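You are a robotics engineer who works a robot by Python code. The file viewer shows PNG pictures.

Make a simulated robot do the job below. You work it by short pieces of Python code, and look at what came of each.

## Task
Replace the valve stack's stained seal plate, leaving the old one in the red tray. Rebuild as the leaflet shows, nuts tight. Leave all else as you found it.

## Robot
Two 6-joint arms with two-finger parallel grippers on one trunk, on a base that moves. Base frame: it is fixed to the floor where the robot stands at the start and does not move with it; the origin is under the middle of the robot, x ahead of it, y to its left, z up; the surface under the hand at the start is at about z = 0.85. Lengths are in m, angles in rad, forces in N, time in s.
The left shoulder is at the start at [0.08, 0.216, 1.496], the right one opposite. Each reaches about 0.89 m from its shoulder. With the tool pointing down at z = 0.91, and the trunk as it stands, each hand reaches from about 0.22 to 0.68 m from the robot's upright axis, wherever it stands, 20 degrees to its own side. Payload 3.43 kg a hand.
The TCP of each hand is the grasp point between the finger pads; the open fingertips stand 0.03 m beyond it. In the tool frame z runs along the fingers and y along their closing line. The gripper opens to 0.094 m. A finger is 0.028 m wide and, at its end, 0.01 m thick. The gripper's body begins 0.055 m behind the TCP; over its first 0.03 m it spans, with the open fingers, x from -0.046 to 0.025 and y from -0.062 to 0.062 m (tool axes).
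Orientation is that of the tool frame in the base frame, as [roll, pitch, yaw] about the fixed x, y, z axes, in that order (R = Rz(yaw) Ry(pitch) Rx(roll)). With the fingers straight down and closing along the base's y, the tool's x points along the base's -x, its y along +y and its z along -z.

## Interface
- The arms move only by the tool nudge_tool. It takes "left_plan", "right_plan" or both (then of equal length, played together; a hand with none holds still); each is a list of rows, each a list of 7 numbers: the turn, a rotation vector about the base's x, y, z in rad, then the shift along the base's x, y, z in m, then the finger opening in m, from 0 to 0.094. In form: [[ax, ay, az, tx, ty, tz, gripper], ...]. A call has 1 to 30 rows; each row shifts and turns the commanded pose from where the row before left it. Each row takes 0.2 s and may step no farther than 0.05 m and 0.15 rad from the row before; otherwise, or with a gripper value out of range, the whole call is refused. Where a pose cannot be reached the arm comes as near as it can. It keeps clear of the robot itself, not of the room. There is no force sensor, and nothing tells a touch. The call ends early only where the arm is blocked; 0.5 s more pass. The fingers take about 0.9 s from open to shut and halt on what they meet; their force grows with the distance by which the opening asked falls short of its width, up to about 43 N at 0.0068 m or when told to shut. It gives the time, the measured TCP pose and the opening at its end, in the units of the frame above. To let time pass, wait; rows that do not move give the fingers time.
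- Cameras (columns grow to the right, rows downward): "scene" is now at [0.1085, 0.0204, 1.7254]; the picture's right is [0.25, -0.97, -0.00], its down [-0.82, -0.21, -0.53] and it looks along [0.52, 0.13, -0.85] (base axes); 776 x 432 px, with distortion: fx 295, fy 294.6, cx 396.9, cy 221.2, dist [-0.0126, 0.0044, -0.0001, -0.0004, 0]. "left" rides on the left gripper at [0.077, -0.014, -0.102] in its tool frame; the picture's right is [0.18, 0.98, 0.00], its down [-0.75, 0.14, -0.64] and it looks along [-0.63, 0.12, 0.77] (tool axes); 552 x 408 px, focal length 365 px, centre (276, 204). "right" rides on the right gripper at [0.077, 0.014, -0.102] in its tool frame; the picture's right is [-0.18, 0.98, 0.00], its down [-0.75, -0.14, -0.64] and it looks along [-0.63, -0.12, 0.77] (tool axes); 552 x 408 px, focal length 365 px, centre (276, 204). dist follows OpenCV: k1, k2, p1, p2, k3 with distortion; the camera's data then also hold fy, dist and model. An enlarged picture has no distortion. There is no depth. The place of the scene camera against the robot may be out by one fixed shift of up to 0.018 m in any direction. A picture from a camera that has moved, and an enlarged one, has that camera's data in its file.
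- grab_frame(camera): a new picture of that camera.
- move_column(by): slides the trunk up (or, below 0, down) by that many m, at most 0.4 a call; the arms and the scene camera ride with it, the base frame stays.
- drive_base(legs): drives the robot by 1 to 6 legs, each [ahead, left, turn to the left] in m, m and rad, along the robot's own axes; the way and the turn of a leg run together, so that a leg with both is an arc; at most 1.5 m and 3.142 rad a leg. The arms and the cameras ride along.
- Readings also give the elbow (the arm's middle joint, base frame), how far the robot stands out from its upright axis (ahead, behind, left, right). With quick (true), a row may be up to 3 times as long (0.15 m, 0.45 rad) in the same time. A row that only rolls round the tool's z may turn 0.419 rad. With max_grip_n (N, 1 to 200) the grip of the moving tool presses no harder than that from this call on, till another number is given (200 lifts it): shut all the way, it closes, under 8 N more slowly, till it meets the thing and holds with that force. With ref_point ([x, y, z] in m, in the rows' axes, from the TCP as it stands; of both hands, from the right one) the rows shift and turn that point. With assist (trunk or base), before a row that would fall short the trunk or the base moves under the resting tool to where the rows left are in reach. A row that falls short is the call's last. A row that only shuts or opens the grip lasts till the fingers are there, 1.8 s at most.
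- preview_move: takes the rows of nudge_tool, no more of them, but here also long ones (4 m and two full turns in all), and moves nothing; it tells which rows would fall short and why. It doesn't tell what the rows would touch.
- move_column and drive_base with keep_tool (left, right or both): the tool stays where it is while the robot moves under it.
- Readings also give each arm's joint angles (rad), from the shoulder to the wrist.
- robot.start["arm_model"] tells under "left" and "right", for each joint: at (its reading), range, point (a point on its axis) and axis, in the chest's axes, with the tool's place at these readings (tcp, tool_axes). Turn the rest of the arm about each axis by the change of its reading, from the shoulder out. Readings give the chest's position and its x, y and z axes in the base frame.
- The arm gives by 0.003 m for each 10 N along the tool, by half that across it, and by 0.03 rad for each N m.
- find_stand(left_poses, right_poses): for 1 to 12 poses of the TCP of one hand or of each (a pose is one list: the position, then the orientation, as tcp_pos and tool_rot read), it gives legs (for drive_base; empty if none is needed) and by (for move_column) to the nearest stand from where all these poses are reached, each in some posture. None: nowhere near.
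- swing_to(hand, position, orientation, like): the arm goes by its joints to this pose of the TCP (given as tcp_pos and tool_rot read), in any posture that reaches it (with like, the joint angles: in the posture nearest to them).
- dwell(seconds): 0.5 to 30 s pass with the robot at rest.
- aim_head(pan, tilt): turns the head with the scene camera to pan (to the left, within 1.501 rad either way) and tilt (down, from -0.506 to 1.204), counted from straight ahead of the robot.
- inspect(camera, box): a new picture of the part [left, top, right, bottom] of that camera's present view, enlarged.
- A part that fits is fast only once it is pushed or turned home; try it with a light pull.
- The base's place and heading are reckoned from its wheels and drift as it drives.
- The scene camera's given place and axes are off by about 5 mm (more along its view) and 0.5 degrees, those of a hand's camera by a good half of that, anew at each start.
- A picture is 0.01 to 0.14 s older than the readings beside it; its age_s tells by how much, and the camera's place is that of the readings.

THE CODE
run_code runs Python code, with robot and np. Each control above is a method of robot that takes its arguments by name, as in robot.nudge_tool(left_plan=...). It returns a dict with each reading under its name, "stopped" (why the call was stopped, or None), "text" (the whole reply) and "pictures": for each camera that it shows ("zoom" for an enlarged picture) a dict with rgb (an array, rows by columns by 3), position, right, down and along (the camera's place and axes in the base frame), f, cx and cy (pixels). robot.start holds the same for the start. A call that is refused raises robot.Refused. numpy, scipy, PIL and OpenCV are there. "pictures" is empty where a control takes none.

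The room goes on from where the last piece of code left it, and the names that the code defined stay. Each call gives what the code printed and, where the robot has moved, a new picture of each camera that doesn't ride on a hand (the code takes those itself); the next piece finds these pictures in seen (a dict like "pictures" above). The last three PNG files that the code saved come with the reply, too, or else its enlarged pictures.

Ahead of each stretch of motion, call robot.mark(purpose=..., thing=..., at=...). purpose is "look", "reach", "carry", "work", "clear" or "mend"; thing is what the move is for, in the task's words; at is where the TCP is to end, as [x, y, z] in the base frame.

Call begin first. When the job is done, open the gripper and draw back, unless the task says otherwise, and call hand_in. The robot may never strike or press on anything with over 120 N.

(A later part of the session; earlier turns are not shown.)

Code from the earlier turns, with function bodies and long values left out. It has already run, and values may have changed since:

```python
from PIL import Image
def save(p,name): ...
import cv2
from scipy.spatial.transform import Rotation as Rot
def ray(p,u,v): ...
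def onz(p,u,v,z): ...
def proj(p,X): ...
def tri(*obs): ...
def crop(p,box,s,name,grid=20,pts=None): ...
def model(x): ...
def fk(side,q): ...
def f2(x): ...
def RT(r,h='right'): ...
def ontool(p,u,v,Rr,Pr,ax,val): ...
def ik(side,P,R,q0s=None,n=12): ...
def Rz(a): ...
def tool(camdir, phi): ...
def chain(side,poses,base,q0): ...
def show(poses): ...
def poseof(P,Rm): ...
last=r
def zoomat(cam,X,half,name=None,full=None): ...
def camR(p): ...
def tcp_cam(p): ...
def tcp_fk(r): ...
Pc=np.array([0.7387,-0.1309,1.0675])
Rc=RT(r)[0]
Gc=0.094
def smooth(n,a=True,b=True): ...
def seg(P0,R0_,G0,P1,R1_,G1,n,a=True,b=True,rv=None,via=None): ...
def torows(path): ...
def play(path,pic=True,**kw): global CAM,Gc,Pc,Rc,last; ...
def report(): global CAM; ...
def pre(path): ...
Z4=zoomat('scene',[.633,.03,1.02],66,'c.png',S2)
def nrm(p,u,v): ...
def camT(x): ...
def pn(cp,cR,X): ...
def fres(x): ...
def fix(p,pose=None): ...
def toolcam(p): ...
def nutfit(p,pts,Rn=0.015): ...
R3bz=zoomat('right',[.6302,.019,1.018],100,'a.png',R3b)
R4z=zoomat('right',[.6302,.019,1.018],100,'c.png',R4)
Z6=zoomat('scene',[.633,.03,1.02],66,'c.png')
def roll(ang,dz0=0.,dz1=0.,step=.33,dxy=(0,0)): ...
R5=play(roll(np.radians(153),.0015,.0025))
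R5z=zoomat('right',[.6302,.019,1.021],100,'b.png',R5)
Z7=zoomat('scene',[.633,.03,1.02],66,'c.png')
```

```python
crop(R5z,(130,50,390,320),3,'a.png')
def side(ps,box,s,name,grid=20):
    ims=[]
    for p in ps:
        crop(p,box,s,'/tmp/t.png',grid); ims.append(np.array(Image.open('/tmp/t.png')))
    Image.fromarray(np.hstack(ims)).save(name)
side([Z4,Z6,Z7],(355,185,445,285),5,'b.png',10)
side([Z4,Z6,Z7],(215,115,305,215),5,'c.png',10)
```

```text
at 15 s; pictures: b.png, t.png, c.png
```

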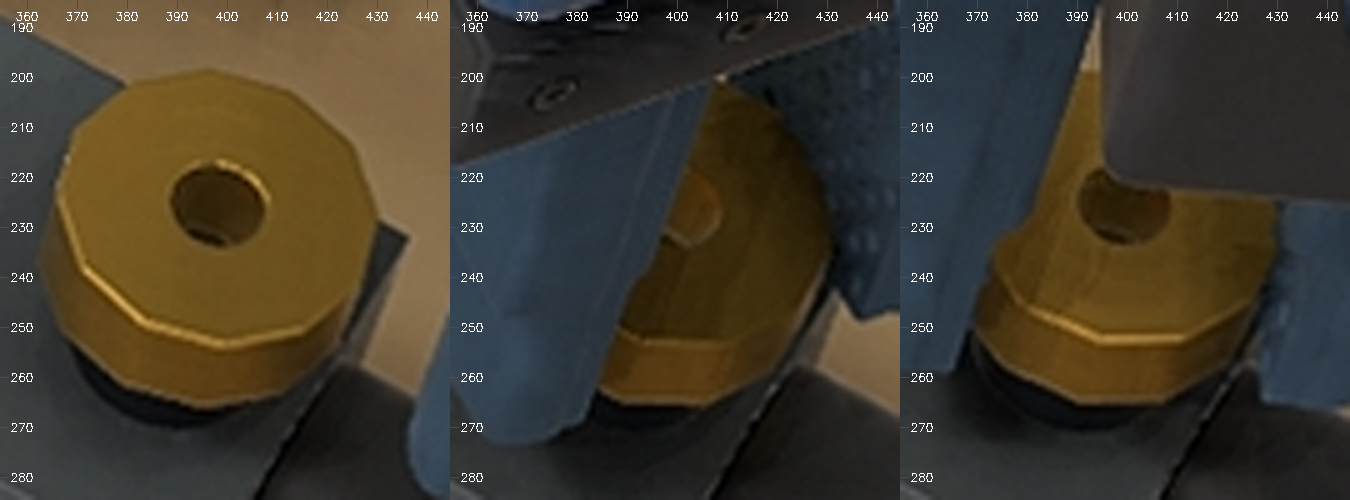

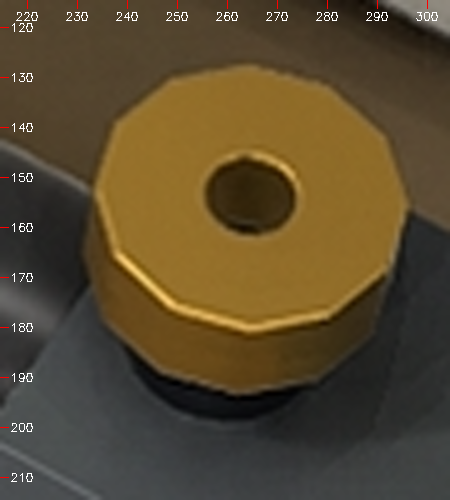

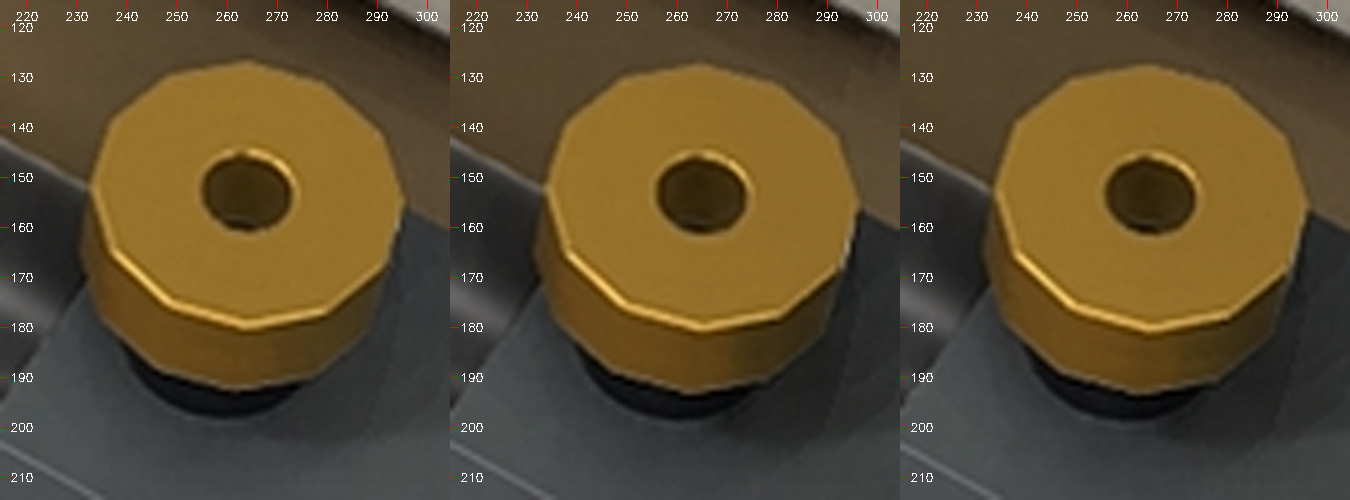

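```python
def azc(): return np.degrees(np.arctan2(Rc[1,0],Rc[0,0]))
def playq(path,**kw):
    global Pc,Rc,Gc,last
    last=robot.nudge_tool(right_plan=torows(path),**kw); Pc,Rc,Gc=path[-1]
    if last['stopped']: print('STOPPED',last['text']); raise RuntimeError(last['stopped'])
def rewind(ang,P,g=.041):
    # ease the pull, open, roll the wrist, close again
    path=[(np.array(P,float),Rc,Gc),(np.array(P,float),Rc,g)]
    n=int(np.ceil((abs(ang)-.4)/.41)); angs=[.2]+[(abs(ang)-.4)/n]*n+[.2]; a=0
    for d in angs:
        a+=d*np.sign(ang); path.append((np.array(P,float),Rz(a)@Rc,g))
    path.append((path[-1][0],path[-1][1],0.))
    playq(path)
rewind(-np.radians(334),[.6303,.019,1.0395])
print(last['right_joint angles'],last['right_grip_width'],last['right_tcp_pos'])
R6=play(roll(np.radians(335),.002,.002,step=.38)); 
R6z=zoomat('right',[.6302,.019,1.021],100,'a.png',R6)
Z8=zoomat('scene',[.633,.03,1.02],66,'b.png')
```

```text
[-0.377, 0.393, 0.0, 1.518, 0.003, -1.915, 2.916] 0.0289 [0.6293, 0.0195, 1.0402]
t 23.6 stop None cmd [0.6303 0.019  1.0435] read-cmd [-2.1  0.  -1.9] cam-cmd [-0.3  0.1 -1.9] fk-cmd [-1.   0.6 -1.5]
   rot read [0.3 6.1 5.6] cam [1.2 7.9 4. ] grip 0.0289 q [-0.377, 0.391, 0.0, 1.525, 0.005, -1.92, -2.939] chest z 1.4954
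at 24 s; pictures: scene, a.png, b.png
```

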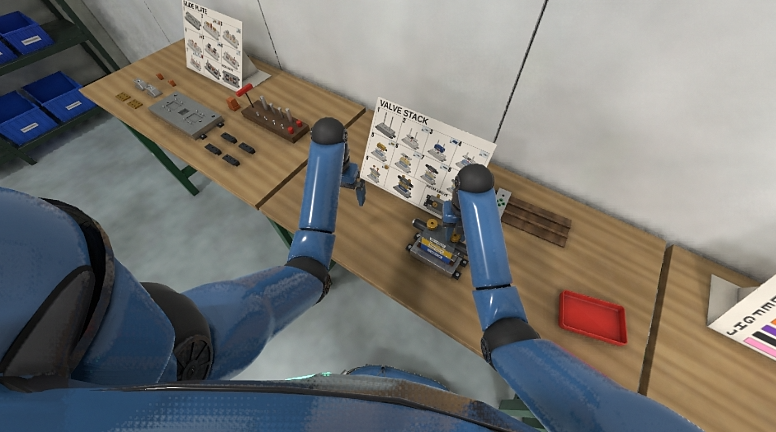

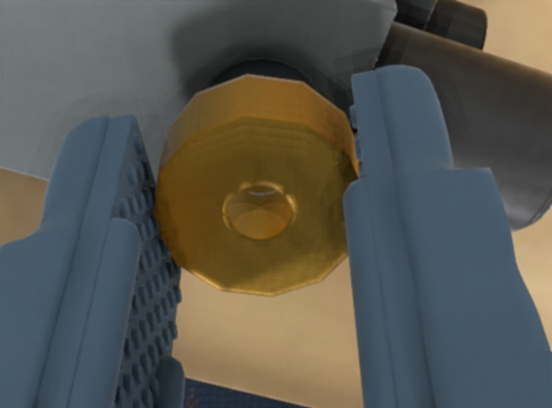

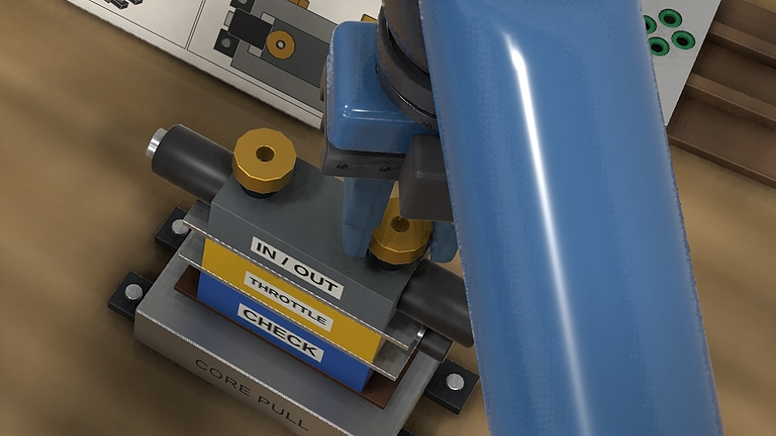

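```python
rewind(-np.radians(335),[.6303,.019,1.0407])
print(last['right_joint angles'],last['right_grip_width'],last['right_tcp_pos'])
R7=play(roll(np.radians(335),.002,.0025,step=.38)); 
R7z=zoomat('right',[.6302,.019,1.022],100,'a.png',R7)
Z9=zoomat('scene',[.633,.03,1.02],66,'b.png')
```

```text
[-0.379, 0.393, 0.0, 1.524, 0.002, -1.92, 2.915] 0.028 [0.6281, 0.0189, 1.0421]
t 32.2 stop None cmd [0.6303 0.019  1.0452] read-cmd [-2.1 -0.1 -0.8] cam-cmd [-1.3  0.4 -1.2] fk-cmd [-3.3  0.9 -1.8]
   rot read [-0.2  7.   3.6] cam [-0.2  8.5  5.4] grip 0.027 q [-0.379, 0.391, 0.0, 1.531, 0.003, -1.927, -2.937] chest z 1.4949
at 32 s; pictures: scene, a.png, b.png
```

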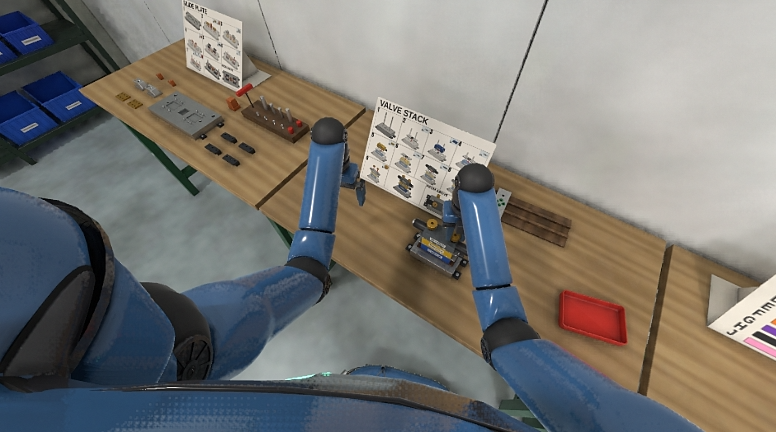

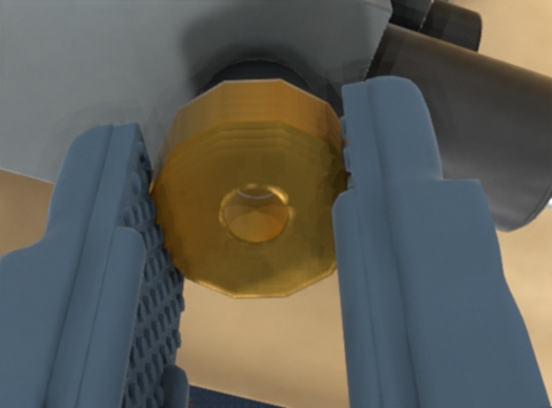

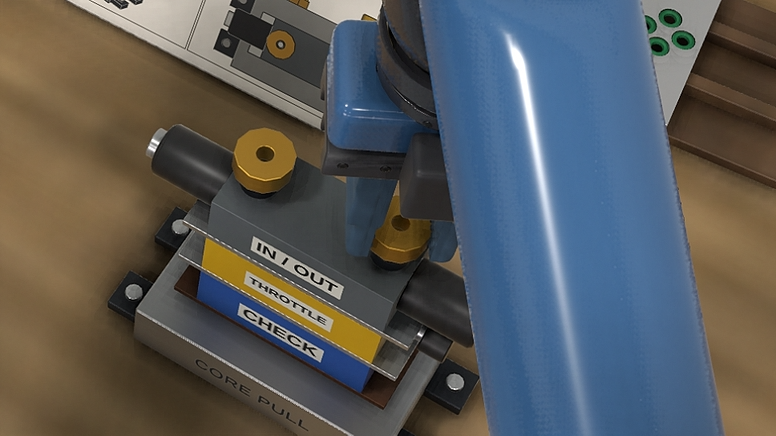

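```python
def cropa(p,box,s,grid=20,pts=None):
    im=np.asarray(p['rgb']).astype('uint8'); l,t,r,b=box
    c=cv2.resize(im[t:b,l:r],None,fx=s,fy=s,interpolation=cv2.INTER_CUBIC).copy()
    for u in range((l//grid+1)*grid,r,grid):
        x=int((u-l+.5)*s); cv2.line(c,(x,0),(x,8),(255,0,0),1); cv2.putText(c,str(u),(x-12,20),0,.38,(255,255,255),1)
    for v in range((t//grid+1)*grid,b,grid):
        y=int((v-t+.5)*s); cv2.line(c,(0,y),(8,y),(255,0,0),1); cv2.putText(c,str(v),(10,y+4),0,.38,(255,255,255),1)
    if pts is not None:
        for u,v in pts: cv2.drawMarker(c,(int((u-l+.5)*s),int((v-t+.5)*s)),(255,0,255),cv2.MARKER_CROSS,9,1)
    return c
def side(ps,box,s,name,grid=20,gain=1.):
    Image.fromarray(np.clip(np.hstack([cropa(p,box,s,grid) for p in ps]).astype(float)*gain,0,255).astype('uint8')).save(name)
side([Z7,Z8,Z9],(360,200,435,285),6,'a.png',10,1.8)
side([R5z,R6z,R7z],(170,20,340,260),3,'b.png',20,1.6)
```

```text
at 32 s; pictures: a.png, b.png
```

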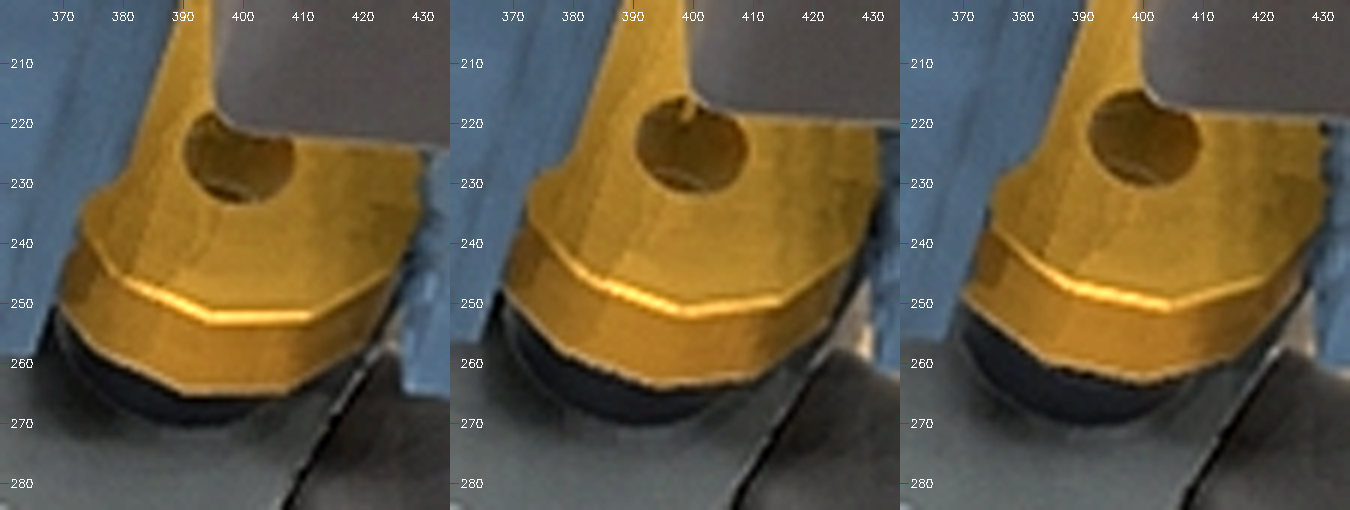

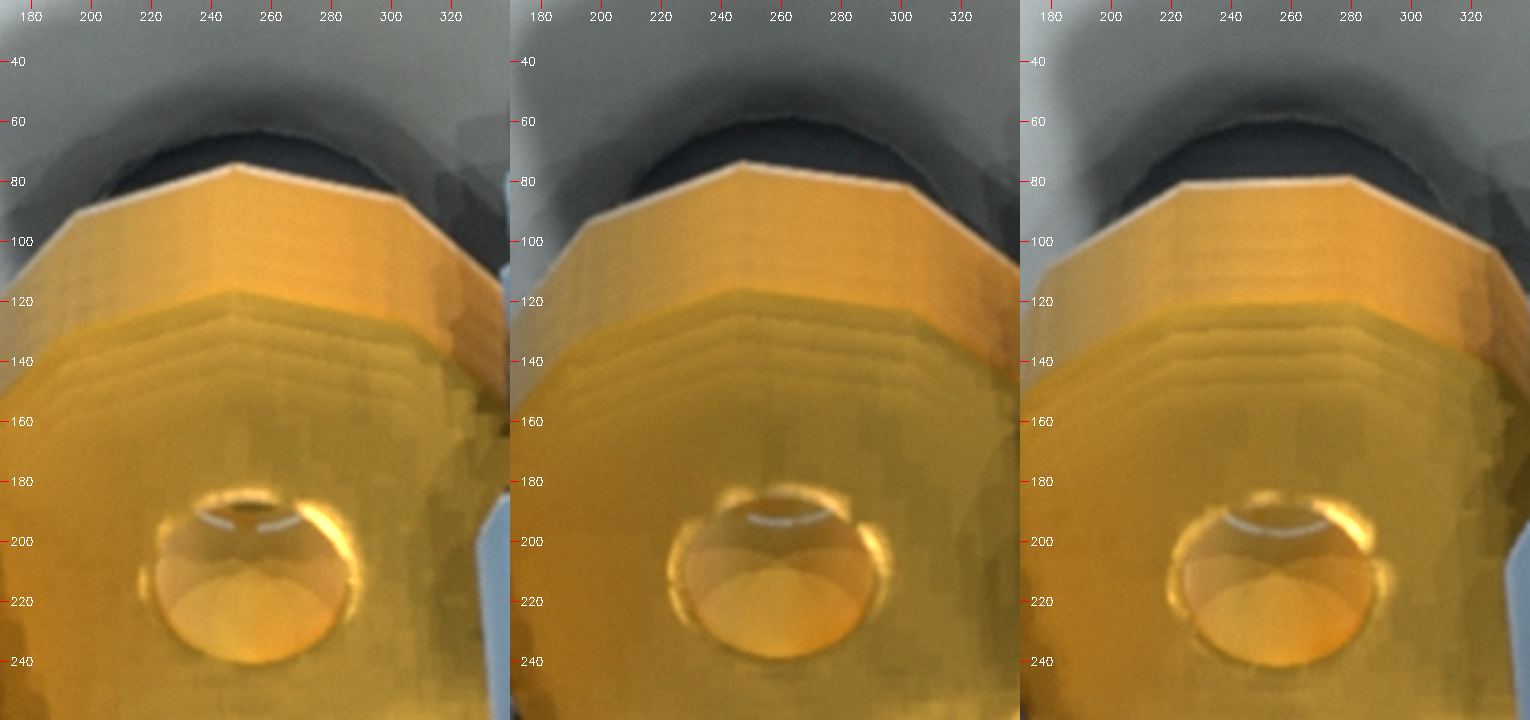

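```python
rewind(-np.radians(335),[.6303,.019,1.042])
print(last['right_joint angles'],last['right_grip_width'],last['right_tcp_pos'])
R8=play(roll(np.radians(335),.002,.0025,step=.38)); 
R8z=zoomat('right',[.6302,.019,1.023],100,None,R8)
Z10=zoomat('scene',[.633,.03,1.02],66)
side([Z8,Z9,Z10],(360,200,435,285),6,'a.png',10,1.8); save(R8z,'b.png')
```

```text
[-0.379, 0.391, 0.0, 1.529, 0.002, -1.92, 2.913] 0.0289 [0.6298, 0.0195, 1.043]
t 41.0 stop None cmd [0.6303 0.019  1.0465] read-cmd [-1.7  1.  -2.1] cam-cmd [-0.7  0.9 -2. ] fk-cmd [-2.7  0.2 -2.3]
   rot read [-0.8  4.2  5.6] cam [-0.2  6.1  6.7] grip 0.0289 q [-0.379, 0.391, 0.0, 1.532, 0.003, -1.927, -2.939] chest z 1.4955
at 41 s; pictures: scene, a.png, b.png
```

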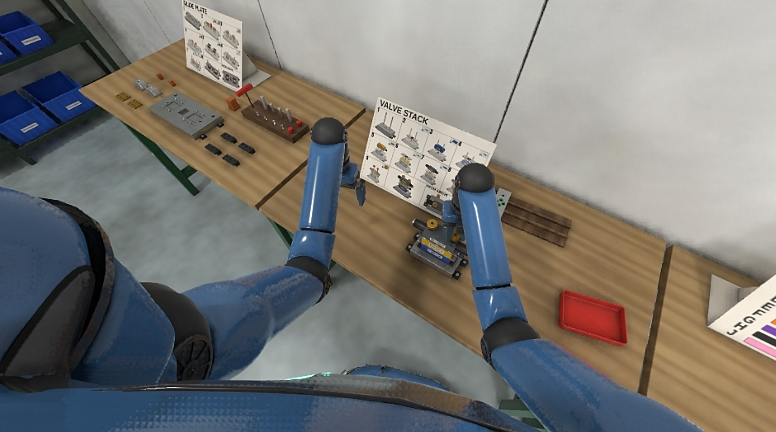

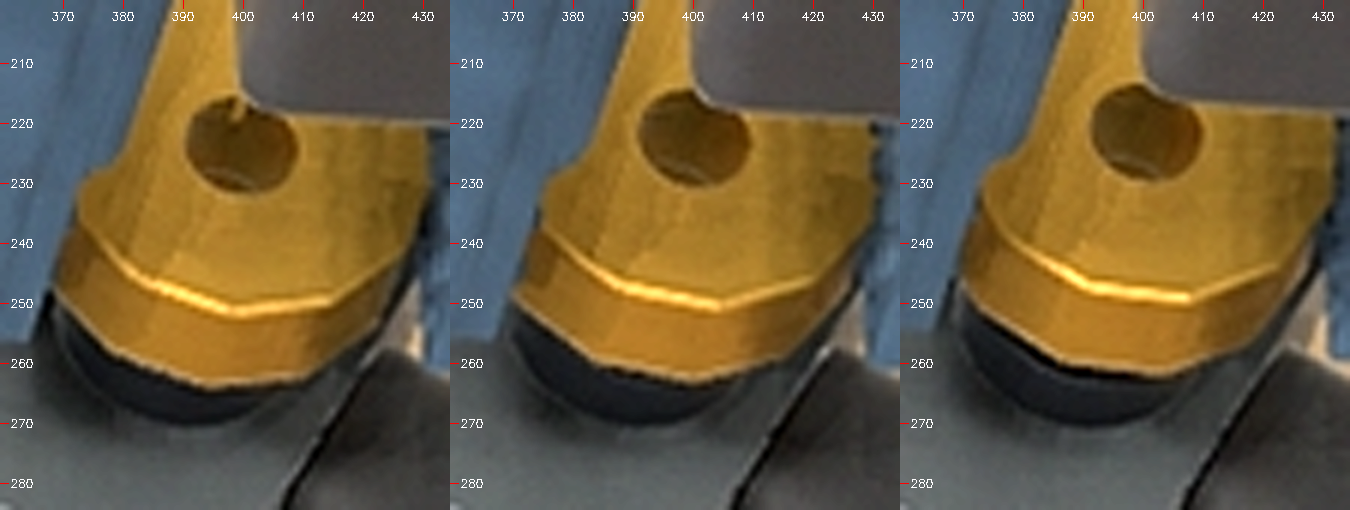

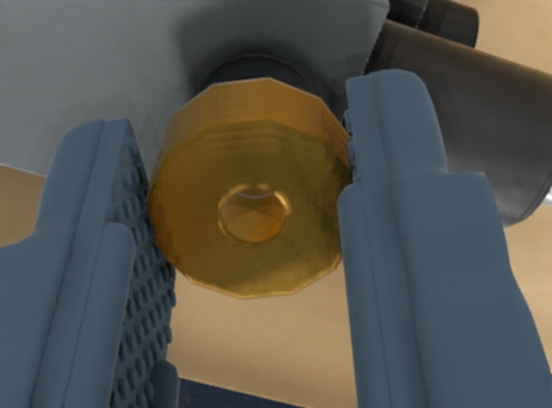

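```python
def gray(p): return cv2.cvtColor(np.asarray(p['rgb']).astype('uint8'),cv2.COLOR_RGB2GRAY).astype('float32')
def match(pa,pb,box,srch=12,up=8,ch=None):
    l,t,r,b=box; A=gray(pa) if ch is None else np.asarray(pa['rgb'])[...,ch].astype('float32'); B=gray(pb) if ch is None else np.asarray(pb['rgb'])[...,ch].astype('float32')
    T=cv2.resize(A[t:b,l:r],None,fx=up,fy=up,interpolation=cv2.INTER_CUBIC)
    l2,t2=max(l-srch,0),max(t-srch,0)
    I=cv2.resize(B[t2:b+srch,l2:r+srch],None,fx=up,fy=up,interpolation=cv2.INTER_CUBIC)
    m=cv2.matchTemplate(I,T,cv2.TM_CCOEFF_NORMED); _,mx,_,loc=cv2.minMaxLoc(m)
    return round(loc[0]/up+l2-l,2),round(loc[1]/up+t2-t,2),round(mx,2)
for z in (Z4,Z7,Z8,Z9,Z10): print(match(Z8,z,(387,221,413,237),6),match(Z8,z,(250,140,280,166),4))
print(proj(Z8,[.633,.0247,1.018]),proj(Z8,[.633,.0247,1.028]))
```

```text
(-1.88, 2.0, 0.97) (-0.75, -0.38, 0.99)
(-0.38, 1.75, 0.97) (0.0, 0.25, 1.0)
(0.0, 0.0, 1.0) (0.0, 0.0, 1.0)
(0.5, -1.25, 0.98) (0.0, 0.0, 1.0)
(0.75, -2.25, 0.99) (-0.12, 0.12, 1.0)
[398.5342 226.3683] [402.1326 215.7804]
at 41 s; pictures: none, as the robot has not moved
```

```python
rewind(-np.radians(335),[.6303,.019,1.0432])
print(last['right_joint angles'],last['right_grip_width'],last['right_tcp_pos'])
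R9=play(roll(np.radians(335),.002,.003,step=.38)); 
R9z=zoomat('right',[.6302,.019,1.024],100,None,R9)
Z11=zoomat('scene',[.633,.03,1.02],66)
print(match(Z8,Z11,(387,221,413,237),12),match(Z8,Z11,(250,140,280,166),4))
side([Z9,Z10,Z11],(360,200,435,285),6,'a.png',10,1.8); save(R9z,'b.png')
```

```text
[-0.379, 0.394, 0.0, 1.529, 0.002, -1.925, 2.911] 0.0269 [0.629, 0.0194, 1.0446]
t 50.1 stop None cmd [0.6303 0.019  1.0482] read-cmd [0.  0.5 1. ] cam-cmd [1.2 0.9 0.9] fk-cmd [0.4 0.7 1.3]
   rot read [-2.4  0.8  4.6] cam [-2.2  2.6  4.4] grip 0.0269 q [-0.38, 0.398, 0.0, 1.536, -0.002, -1.936, -2.937] chest z 1.4958
(1.88, -8.25, 0.98) (-0.75, -0.38, 0.99)
at 50 s; pictures: scene, a.png, b.png
```

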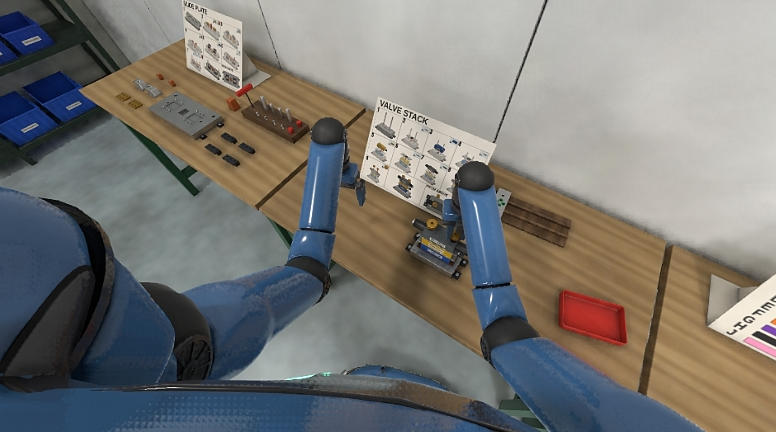

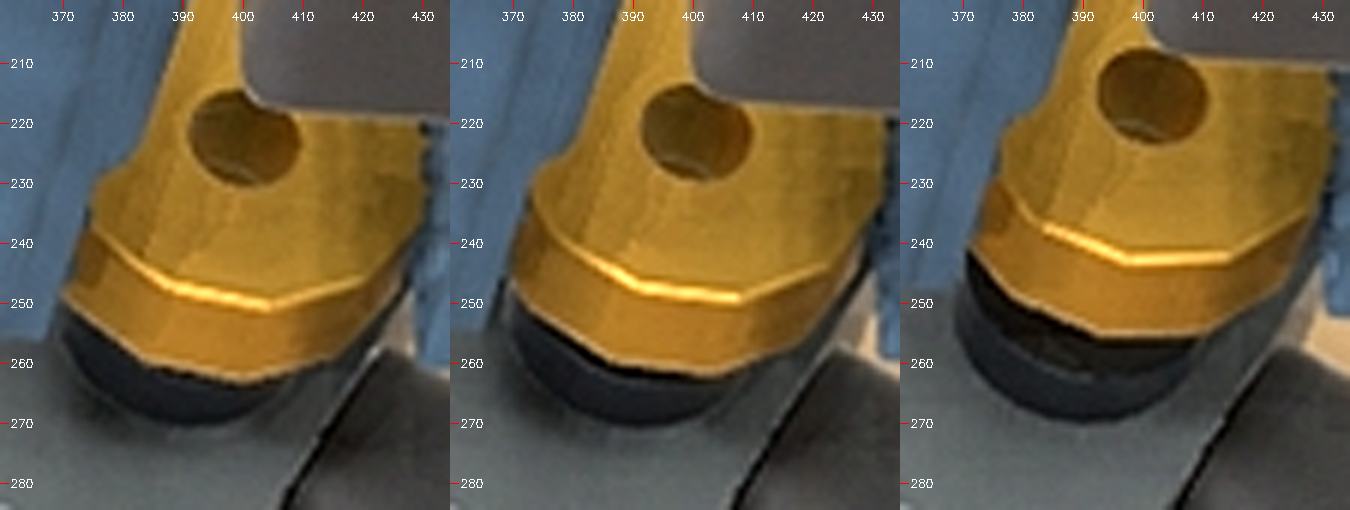

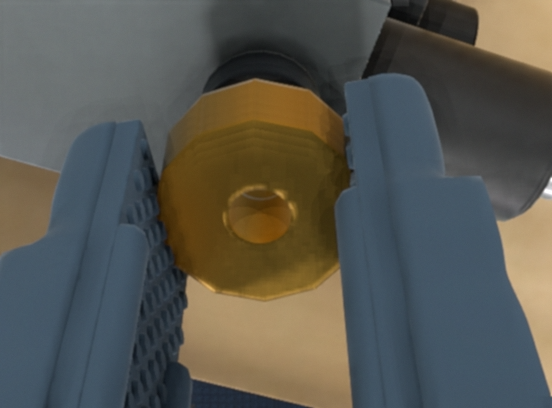

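```python
def curve(pts,rad):
    pts=[np.array(p,float) for p in pts]; out=[pts[0]]
    for i in range(1,len(pts)-1):
        a,b,c=pts[i-1],pts[i],pts[i+1]; r_=rad[i-1] if hasattr(rad,'__len__') else rad
        la,lc=np.linalg.norm(a-b),np.linalg.norm(c-b)
        ra=min(r_,la*(1 if i==1 else .5)); rc=min(r_,lc*(1 if i==len(pts)-2 else .5))
        p0,p1=b+(a-b)/la*ra,b+(c-b)/lc*rc
        out+=[(1-s)**2*p0+2*s*(1-s)*b+s*s*p1 for s in np.linspace(0,1,25)]
    out.append(pts[-1]); out=np.array(out); L=np.r_[0,np.cumsum(np.linalg.norm(np.diff(out,axis=0),axis=1))]
    return lambda s:np.array([np.interp(s*L[-1],L,out[:,k]) for k in range(3)])
def trap(n,i0,i1,ramp=2):
    w=np.zeros(n)
    for i in range(i0,i1): w[i]=min(1,(i-i0+1)/(ramp+1),(i1-i)/(ramp+1))
    return np.cumsum(w)/w.sum()
def traj(pts,n,rad=.03,rv=None,R1=None,rot=None,g=None,grow=None,ramp=(4,5),start=None):
    P0,R0_,G0=(Pc,Rc,Gc) if start is None else start
    f=curve([P0]+list(pts),rad)
    w=np.array([min(1,((i+.7)/ramp[0])**1.3 if ramp[0] else 1,((n-i-.3)/ramp[1])**1.3 if ramp[1] else 1) for i in range(n)]); s=np.cumsum(w)/w.sum()
    if rv is None: rv=np.zeros(3) if R1 is None else Rot.from_matrix(R1@R0_.T).as_rotvec()
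    sr=trap(n,*(rot or (0,n)),ramp=1 if np.linalg.norm(rv)>1.5 else 2)
    sg=trap(n,*(grow or (0,n)),ramp=0)
    return [(f(s[i]),Rot.from_rotvec(np.array(rv)*sr[i]).as_matrix()@R0_,G0 if g is None else G0+(g-G0)*sg[i]) for i in range(n)]
def dump(path):
    for P,Rm,g in path: print(P.round(4),'az',round(np.degrees(np.arctan2(Rm[1,0],Rm[0,0]))),'g',round(g,3))
PKR=np.array([.505,-.035,.8825])
path=traj([[.6303,.019,1.059],[.51,-.033,1.04],PKR],24,rad=[.008,.09],rv=[0,0,-np.radians(170)],rot=(1,23),ramp=(6,7))
pre(path); dump(path)
```

```text
max step 0.016 0.141 24
every row is in reach
[0.6303 0.019  1.0492] az 32 g 0.0
[0.6302 0.019  1.0523] az 28 g 0.0
[0.6279 0.018  1.0572] az 20 g 0.0
[0.6202 0.0146 1.0574] az 12 g 0.0
[0.6096 0.01   1.0557] az 4 g 0.0
[0.5959 0.0041 1.0536] az -4 g 0.0
[ 0.5813 -0.0022  1.0513] az -12 g 0.0
[ 0.5667 -0.0085  1.0488] az -20 g 0.0
[ 0.5525 -0.0146  1.0444] az -28 g 0.0
[ 0.5396 -0.0202  1.0368] az -36 g 0.0
[ 0.5287 -0.0249  1.026 ] az -44 g 0.0
[ 0.5204 -0.0285  1.0128] az -53 g 0.0
[ 0.5145 -0.031   0.9981] az -61 g 0.0
[ 0.5106 -0.0327  0.9826] az -69 g 0.0
[ 0.5083 -0.0337  0.9667] az -77 g 0.0
[ 0.5072 -0.0341  0.9507] az -85 g 0.0
[ 0.5067 -0.0343  0.9346] az -93 g 0.0
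[ 0.5062 -0.0345  0.9194] az -101 g 0.0
[ 0.5058 -0.0347  0.9071] az -109 g 0.0
[ 0.5055 -0.0348  0.8975] az -117 g 0.0
[ 0.5053 -0.0349  0.8905] az -125 g 0.0
[ 0.5051 -0.035   0.8859] az -134 g 0.0
[ 0.505  -0.035   0.8833] az -138 g 0.0
[ 0.505  -0.035   0.8825] az -138 g 0.0
at 50 s; pictures: scene
```

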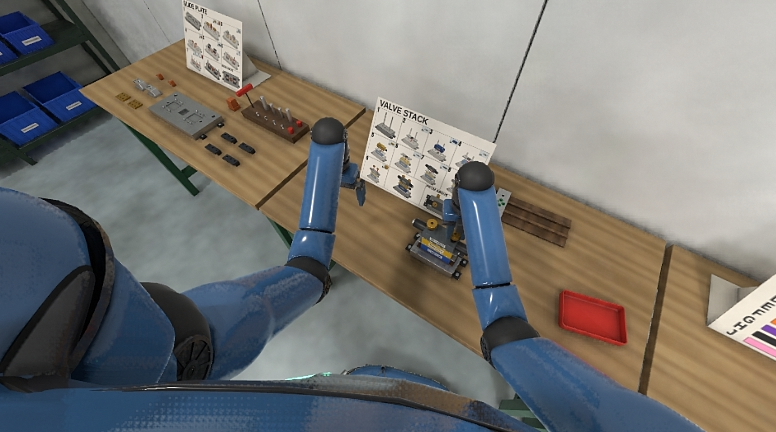

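```python
robot.mark(purpose='carry',thing='right nut',at=list(PKR))
R10=play(path); save(R10,'a.png')
R10z=zoomat('right',PKR-[0,0,.02],100,'b.png',R10)
Z12=zoomat('scene',[.60,.02,.92],80,'c.png')
RKR=Rc.copy()
```

```text
t 55.0 stop None cmd [ 0.505  -0.035   0.8825] read-cmd [-0.3  0.5  7.8] cam-cmd [-1.8  0.2  7. ] fk-cmd [-1.8  0.3  7. ]
   rot read [-2.8 -6.7  6.7] cam [-1.8 -7.6  4.2] grip 0.0269 q [-0.52, 0.017, 0.0, 1.543, -0.007, -1.559, 0.169] chest z 1.4959
at 55 s; pictures: scene, a.png, b.png, c.png
```

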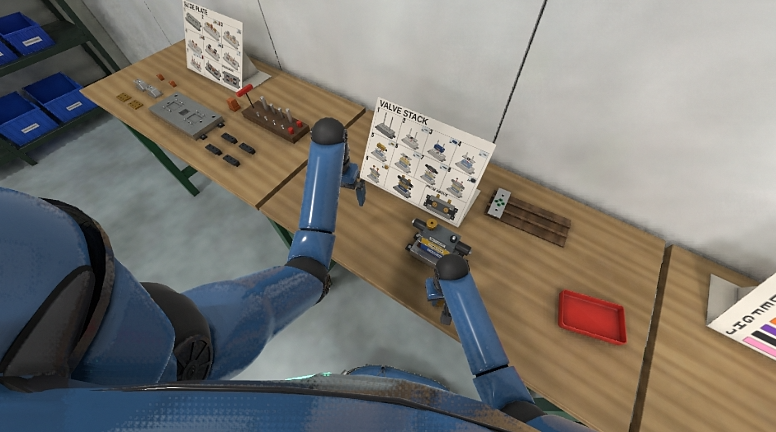

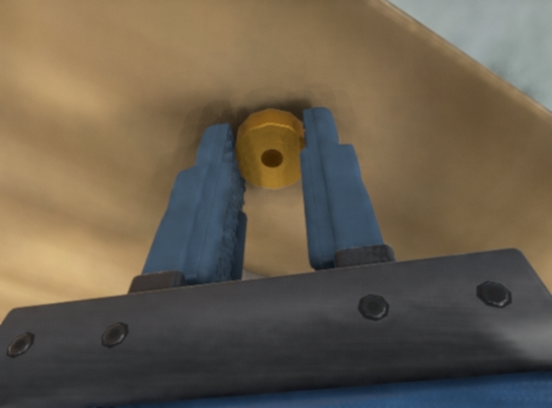

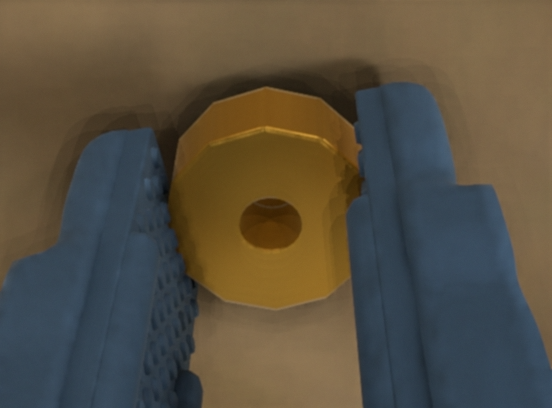

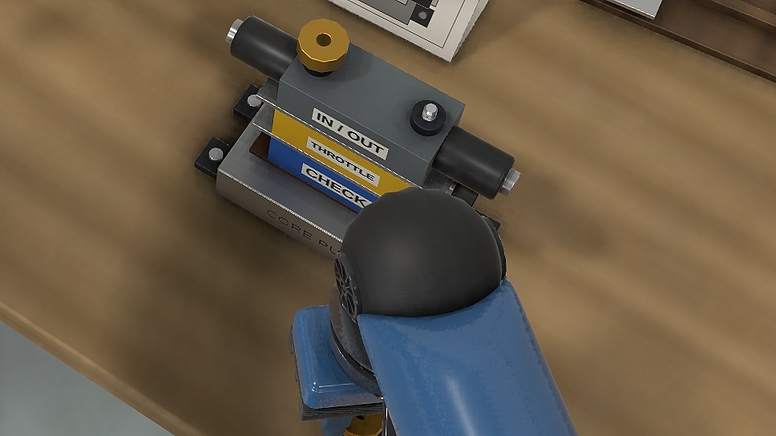

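```python
for p in (R5,): print('nutL-nutR',onz(fix(p),72,107,1.0185), onz(fix(p),271.5,158,1.0195))
V=np.array([onz(Z4,u,v,1.018) for u,v in [(233,151),(237,138),(249,129.5),(264,127),(280,131),(291,141.5),(295.5,155),(291,168),(280,177),(264.5,180),(249,175.5),(237.5,165)]])
c=V.mean(0); az=np.arctan2(V[:,1]-c[1],V[:,0]-c[0]); print(c,np.degrees(np.angle(np.exp(12j*az).mean())/12))
PKR=np.array([.505,-.035,.889]); NL=np.array([.6252,.0915,1.0385])
p0=[(PKR,Rc,0.),(PKR,Rc,.045)]
path=traj([[.507,-.03,1.0],[.565,.05,1.06],[.6252,.0915,1.063],NL],23,rad=[.06,.04,.012],rv=[0,0,np.radians(79-(azc()%360))],rot=(2,21),g=.05,grow=(3,4),ramp=(4,7),start=p0[-1])
pre(p0+path); dump(path)
```

```text
nutL-nutR [0.6234 0.0921 1.0185] [0.629  0.0199 1.0195]
[0.6285 0.0968 1.018 ] 3.588255325646776
max step 0.018 0.139 25
every row is in reach
[ 0.505  -0.0349  0.8909] az -138 g 0.045
[ 0.5051 -0.0347  0.8968] az -138 g 0.045
[ 0.5053 -0.0342  0.9075] az -142 g 0.045
[ 0.5056 -0.0334  0.9237] az -150 g 0.05
[ 0.506  -0.0326  0.9416] az -157 g 0.05
[ 0.5071 -0.0307  0.9594] az -165 g 0.05
[ 0.5097 -0.0267  0.9767] az -173 g 0.05
[ 0.5141 -0.0205  0.9929] az 179 g 0.05
[ 0.5202 -0.0119  1.0075] az 171 g 0.05
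[ 0.5277 -0.0015  1.02  ] az 163 g 0.05
[0.5363 0.0104 1.0303] az 155 g 0.05
[0.5453 0.0228 1.0396] az 147 g 0.05
[0.5551 0.0352 1.0481] az 139 g 0.05
[0.5665 0.0473 1.0547] az 131 g 0.05
[0.5794 0.0589 1.0592] az 123 g 0.05
[0.5936 0.0697 1.0614] az 115 g 0.05
[0.6075 0.0793 1.0621] az 107 g 0.05
[0.6188 0.0871 1.0622] az 99 g 0.05
[0.6248 0.0912 1.0553] az 91 g 0.05
[0.6252 0.0915 1.0475] az 83 g 0.05
[0.6252 0.0915 1.0423] az 79 g 0.05
[0.6252 0.0915 1.0394] az 79 g 0.05
[0.6252 0.0915 1.0385] az 79 g 0.05
at 55 s; pictures: scene
```

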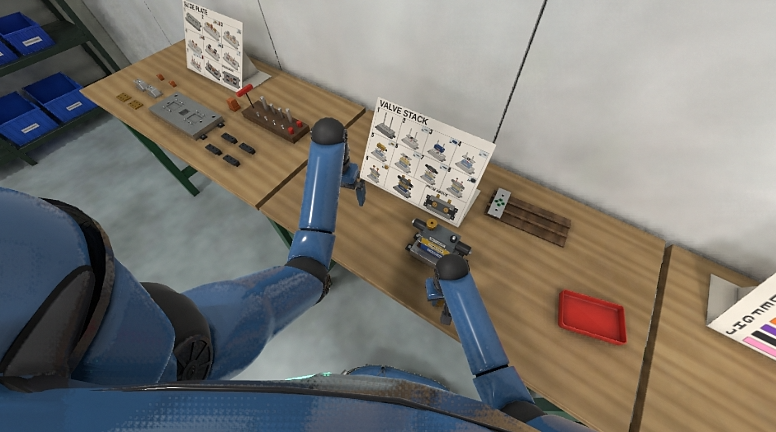

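```python
robot.mark(purpose='clear',thing='right nut',at=list(PKR))
playq(p0)
KRz=robot.inspect(camera='right',box=[170,80,370,228])['pictures']['zoom']; save(KRz,'c.png')
robot.mark(purpose='reach',thing='left nut',at=list(NL))
R11=play(path); save(R11,'a.png')
def nutzoom(name=None):
    z=robot.inspect(camera='right',box=[170,80,370,228])['pictures']['zoom']
    if name: save(z,name)
    return z
R11z=nutzoom('b.png')
```

```text
t 61.1 stop None cmd [0.6252 0.0915 1.0385] read-cmd [-0.8 -0.1  1. ] cam-cmd [-0.4  0.3  0.5] fk-cmd [-2.5  1.3  1.5]
   rot read [-4.8  1.5  1.2] cam [-4.5  3.6  1.4] grip 0.0499 q [-0.483, 0.536, 0.0, 1.281, 0.0, -1.82, 2.641] chest z 1.496
at 61 s; pictures: scene, c.png, a.png, b.png
```

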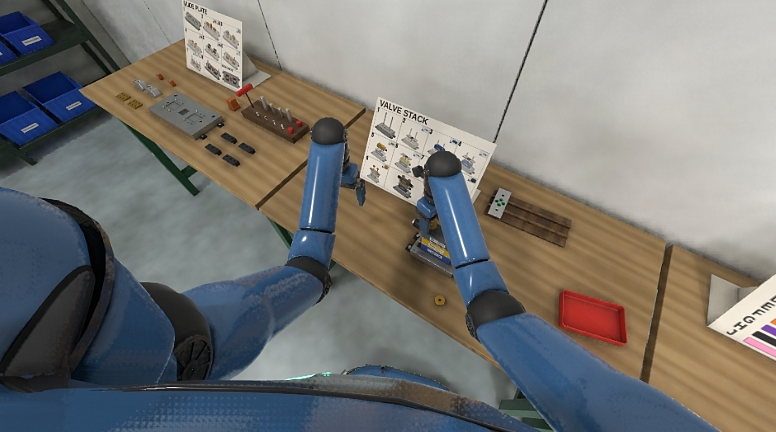

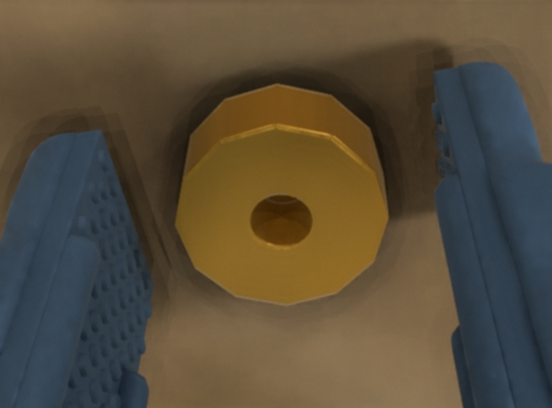

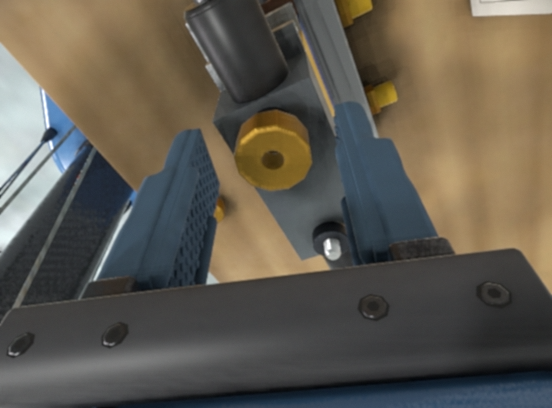

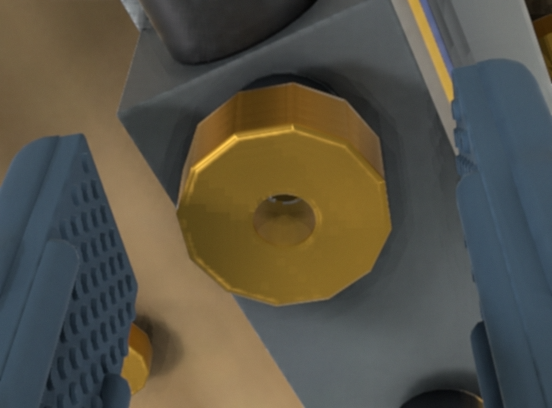

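```python
print(onz(toolcam(R11z),284,220,.0205),onz(toolcam(KRz),281,221,.0205))
ST=robot.inspect(camera='right',box=[295,215,370,270])['pictures']['zoom']; save(ST,'c.png')
NL=np.array([.6254,.0914,1.0385])
playq([(NL,Rc,.038),(NL,Rc,0.)]); print(last['right_grip_width'])
robot.mark(purpose='work',thing='unscrew left nut',at=list(NL))
def roll2(ang,dz,step=.38,lead=(.1,.15)):
    sg=np.sign(ang); mid=abs(ang)-sum(lead)-.14; n=int(np.ceil(mid/step)); angs=list(lead)+[mid/n]*n+[.14]
    angs=[min(x,.145) if i in (0,len(angs)-1) else x for i,x in enumerate(angs)]
    out=[]; a=0; P=Pc.copy()
    for i,d in enumerate(angs):
        a+=d*sg
        if i==len(angs)-1: P=P+[0,0,dz]
        out.append((P.copy(),Rz(a)@Rc,Gc))
    return out
R12=play(roll2(np.radians(319),.0015,lead=(.1,.15,.2,.25))); R12z=nutzoom('a.png'); save(R12,'b.png')
```

```text
[-0.0002  0.0003  0.0205] [-0.0003 -0.0001  0.0205]
0.028
t 66.4 stop None cmd [0.6254 0.0914 1.04  ] read-cmd [ 0.2  0.9 -0.8] cam-cmd [-0.2 -0.1  0.6] fk-cmd [-1.7 -0.5 -0.1]
   rot read [0.8 3.2 1.8] cam [1.3 6.  2.4] grip 0.028 q [-0.482, 0.532, 0.0, 1.29, 0.003, -1.824, -2.929] chest z 1.4957
at 66 s; pictures: scene, c.png, a.png, b.png
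```

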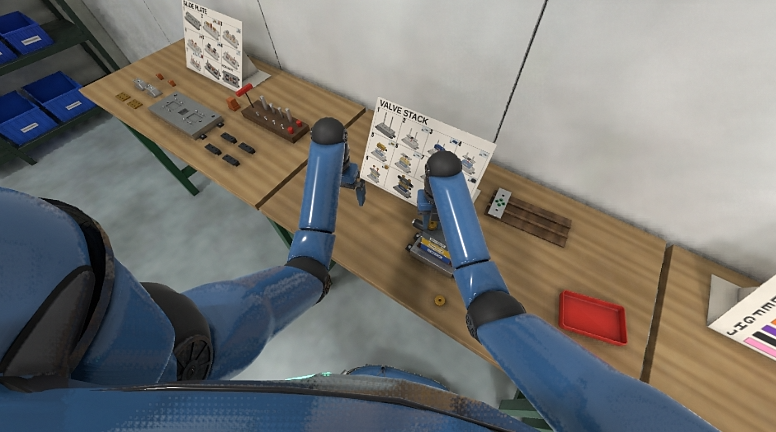

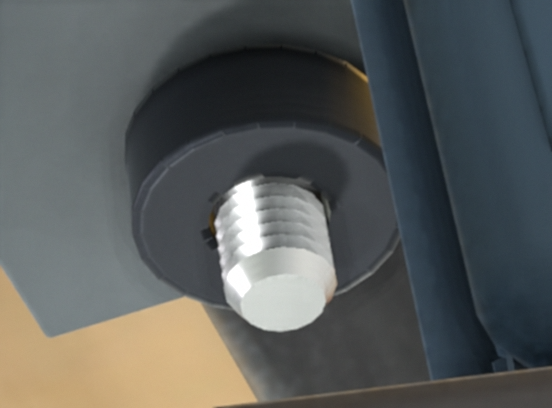

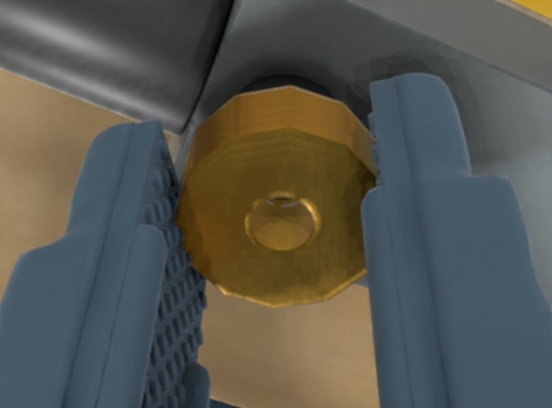

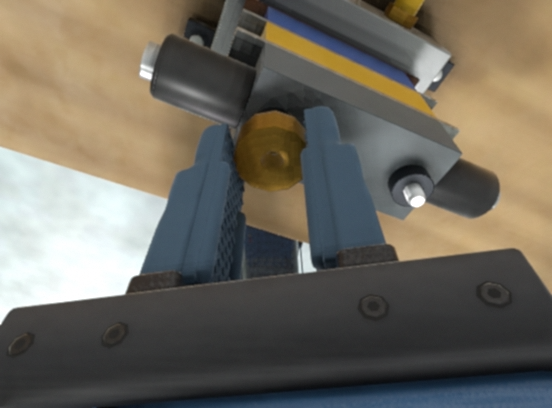

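```python
for k in range(1,4):
    rewind(-np.radians(335),[.6254,.0914,1.0385+.0012*k])
    playq(roll2(np.radians(335),.0012,lead=(.14,.28)))
    print(k,last['right_joint angles'],last['right_grip_width'],last['right_tcp_pos'])
rewind(-np.radians(335),[.6254,.0914,1.0432])
Z13=zoomat('scene',[.633,.06,1.02],66); R13az=nutzoom()
R13=play(roll(np.radians(175),.002,.003,step=.36)); R13z=nutzoom('a.png')
Z14=zoomat('scene',[.633,.06,1.02],66,'b.png')
```

```text
1 [-0.48, 0.534, 0.0, 1.297, 0.003, -1.827, -2.932] 0.0284 [0.6253, 0.0914, 1.0417]
2 [-0.482, 0.534, 0.0, 1.295, 0.003, -1.831, -2.932] 0.0284 [0.6238, 0.091, 1.044]
3 [-0.482, 0.538, 0.0, 1.295, 0.003, -1.836, -2.932] 0.027 [0.6244, 0.0917, 1.0452]
t 100.6 stop None cmd [0.6254 0.0914 1.0482] read-cmd [-1.   0.   0.2] cam-cmd [-0.5  0.4  1.5] fk-cmd [ 0.4 -0.3  1.4]
   rot read [-4.  -6.5  6.3] cam [-4.4 -7.3  5.1] grip 0.0289 q [-0.485, 0.538, 0.0, 1.309, -0.007, -1.845, -0.136] chest z 1.4957
at 101 s; pictures: scene, a.png, b.png
```

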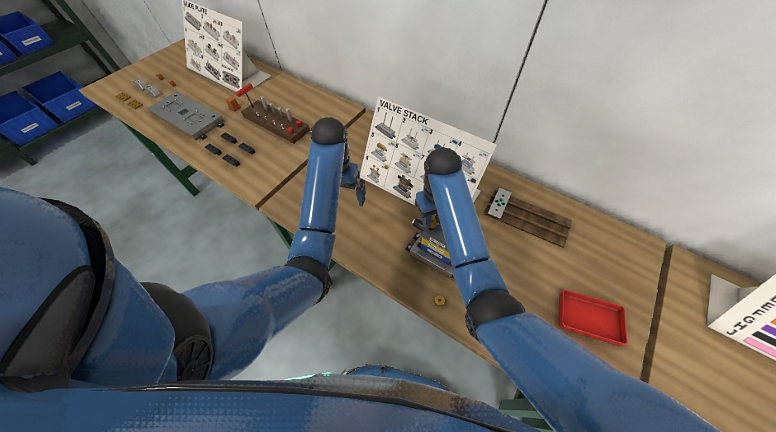

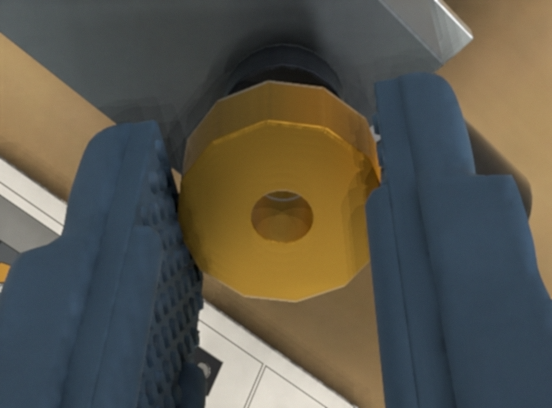

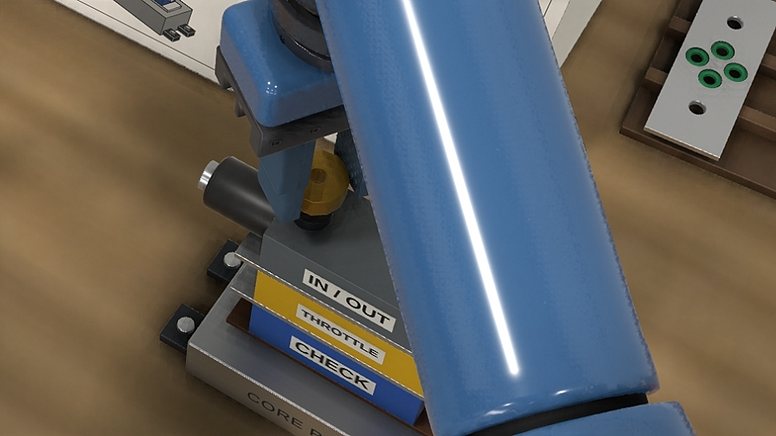

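```python
SH=np.array([0.1289,-0.1516])+Rz(.396)[:2,:2]@np.array([.0796,-.2157])
def zlim(P,H=1.4955):
    r_=np.linalg.norm(np.array(P[:2])-SH); return H-.3643*np.sqrt(1-((r_-.3033)/.3643)**2)+.1006-.205
def margin(path): print('least margin under wrist limit',round(min(zlim(P)-P[2] for P,_,_ in path),4))
PKL=np.array([.497,.04,.8895])
path=traj([[.6254,.0914,1.061],[.502,.042,1.04],PKL],20,rad=[.008,.09],ramp=(5,6)); margin(path)
robot.mark(purpose='carry',thing='left nut',at=list(PKL))
R14=play(path); RKL=Rc.copy(); save(R14,'a.png')
```

```text
least margin under wrist limit 0.0174
t 104.9 stop None cmd [0.497  0.04   0.8895] read-cmd [-0.5 -0.3  1.2] cam-cmd [0.1 0.6 1.7] fk-cmd [-0.2 -0.2  1.8]
   rot read [-4.  -6.5  6.3] cam [-2.7 -7.8  5.8] grip 0.0289 q [-0.646, 0.18, 0.0, 1.351, -0.007, -1.531, 0.024] chest z 1.4957
at 105 s; pictures: scene, a.png
```

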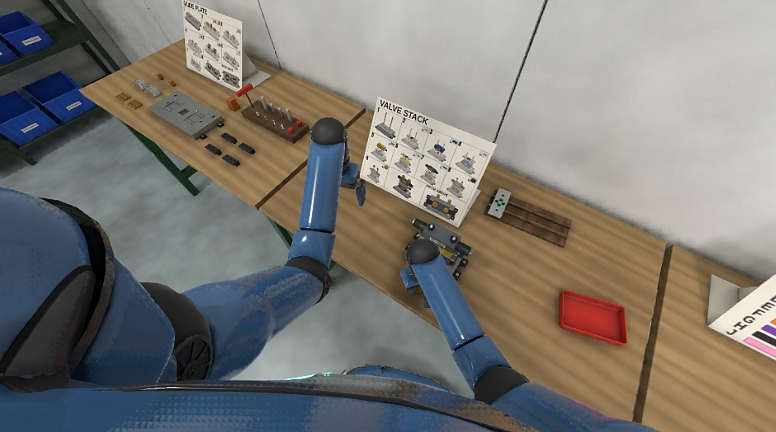

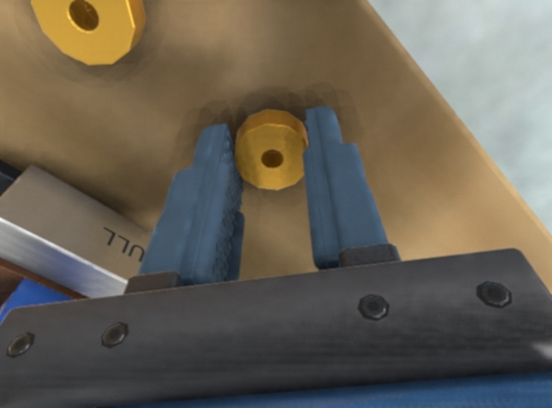

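```python
robot.mark(purpose='clear',thing='left nut',at=list(PKL))
playq([(PKL,Rc,.045)]); KLz=nutzoom()
CS=np.array([.6276,.0552,0]); YAW=np.radians(4.1); RD=tool(YAW+np.pi/2,0)
PV=CS+[0,0,1.0045]
path=traj([[.50,.04,1.0],[.56,.048,1.05],CS+[0,0,1.052],PV],24,rad=[.06,.04,.018],rv=[0,0,np.radians(94.1-(azc()%360))],rot=(1,19),g=.068,grow=(4,5),ramp=(4,7)); margin(path); pre(path)
robot.mark(purpose='reach',thing='IN/OUT valve',at=list(PV))
V0=play(path); save(V0,'a.png')
V0z=robot.inspect(camera='right',box=[130,0,410,207])['pictures']['zoom']; save(V0z,'b.png')
Z15=zoomat('scene',[.633,.06,.97],66,'c.png')
```

```text
least margin under wrist limit 0.0179
max step 0.016 0.148 24
every row is in reach
t 110.7 stop None cmd [0.6276 0.0552 1.0045] read-cmd [ 0.5 -0.4  0.7] cam-cmd [-0.7 -0.1  0.2] fk-cmd [ 1.2 -0.6  2.1]
   rot read [-1.3  4.5 10.6] cam [-2.3  5.4 12.1] grip 0.0679 q [-0.431, 0.447, 0.0, 1.323, 0.002, -1.773, 2.316] chest z 1.4957
at 111 s; pictures: scene, a.png, b.png, c.png
```

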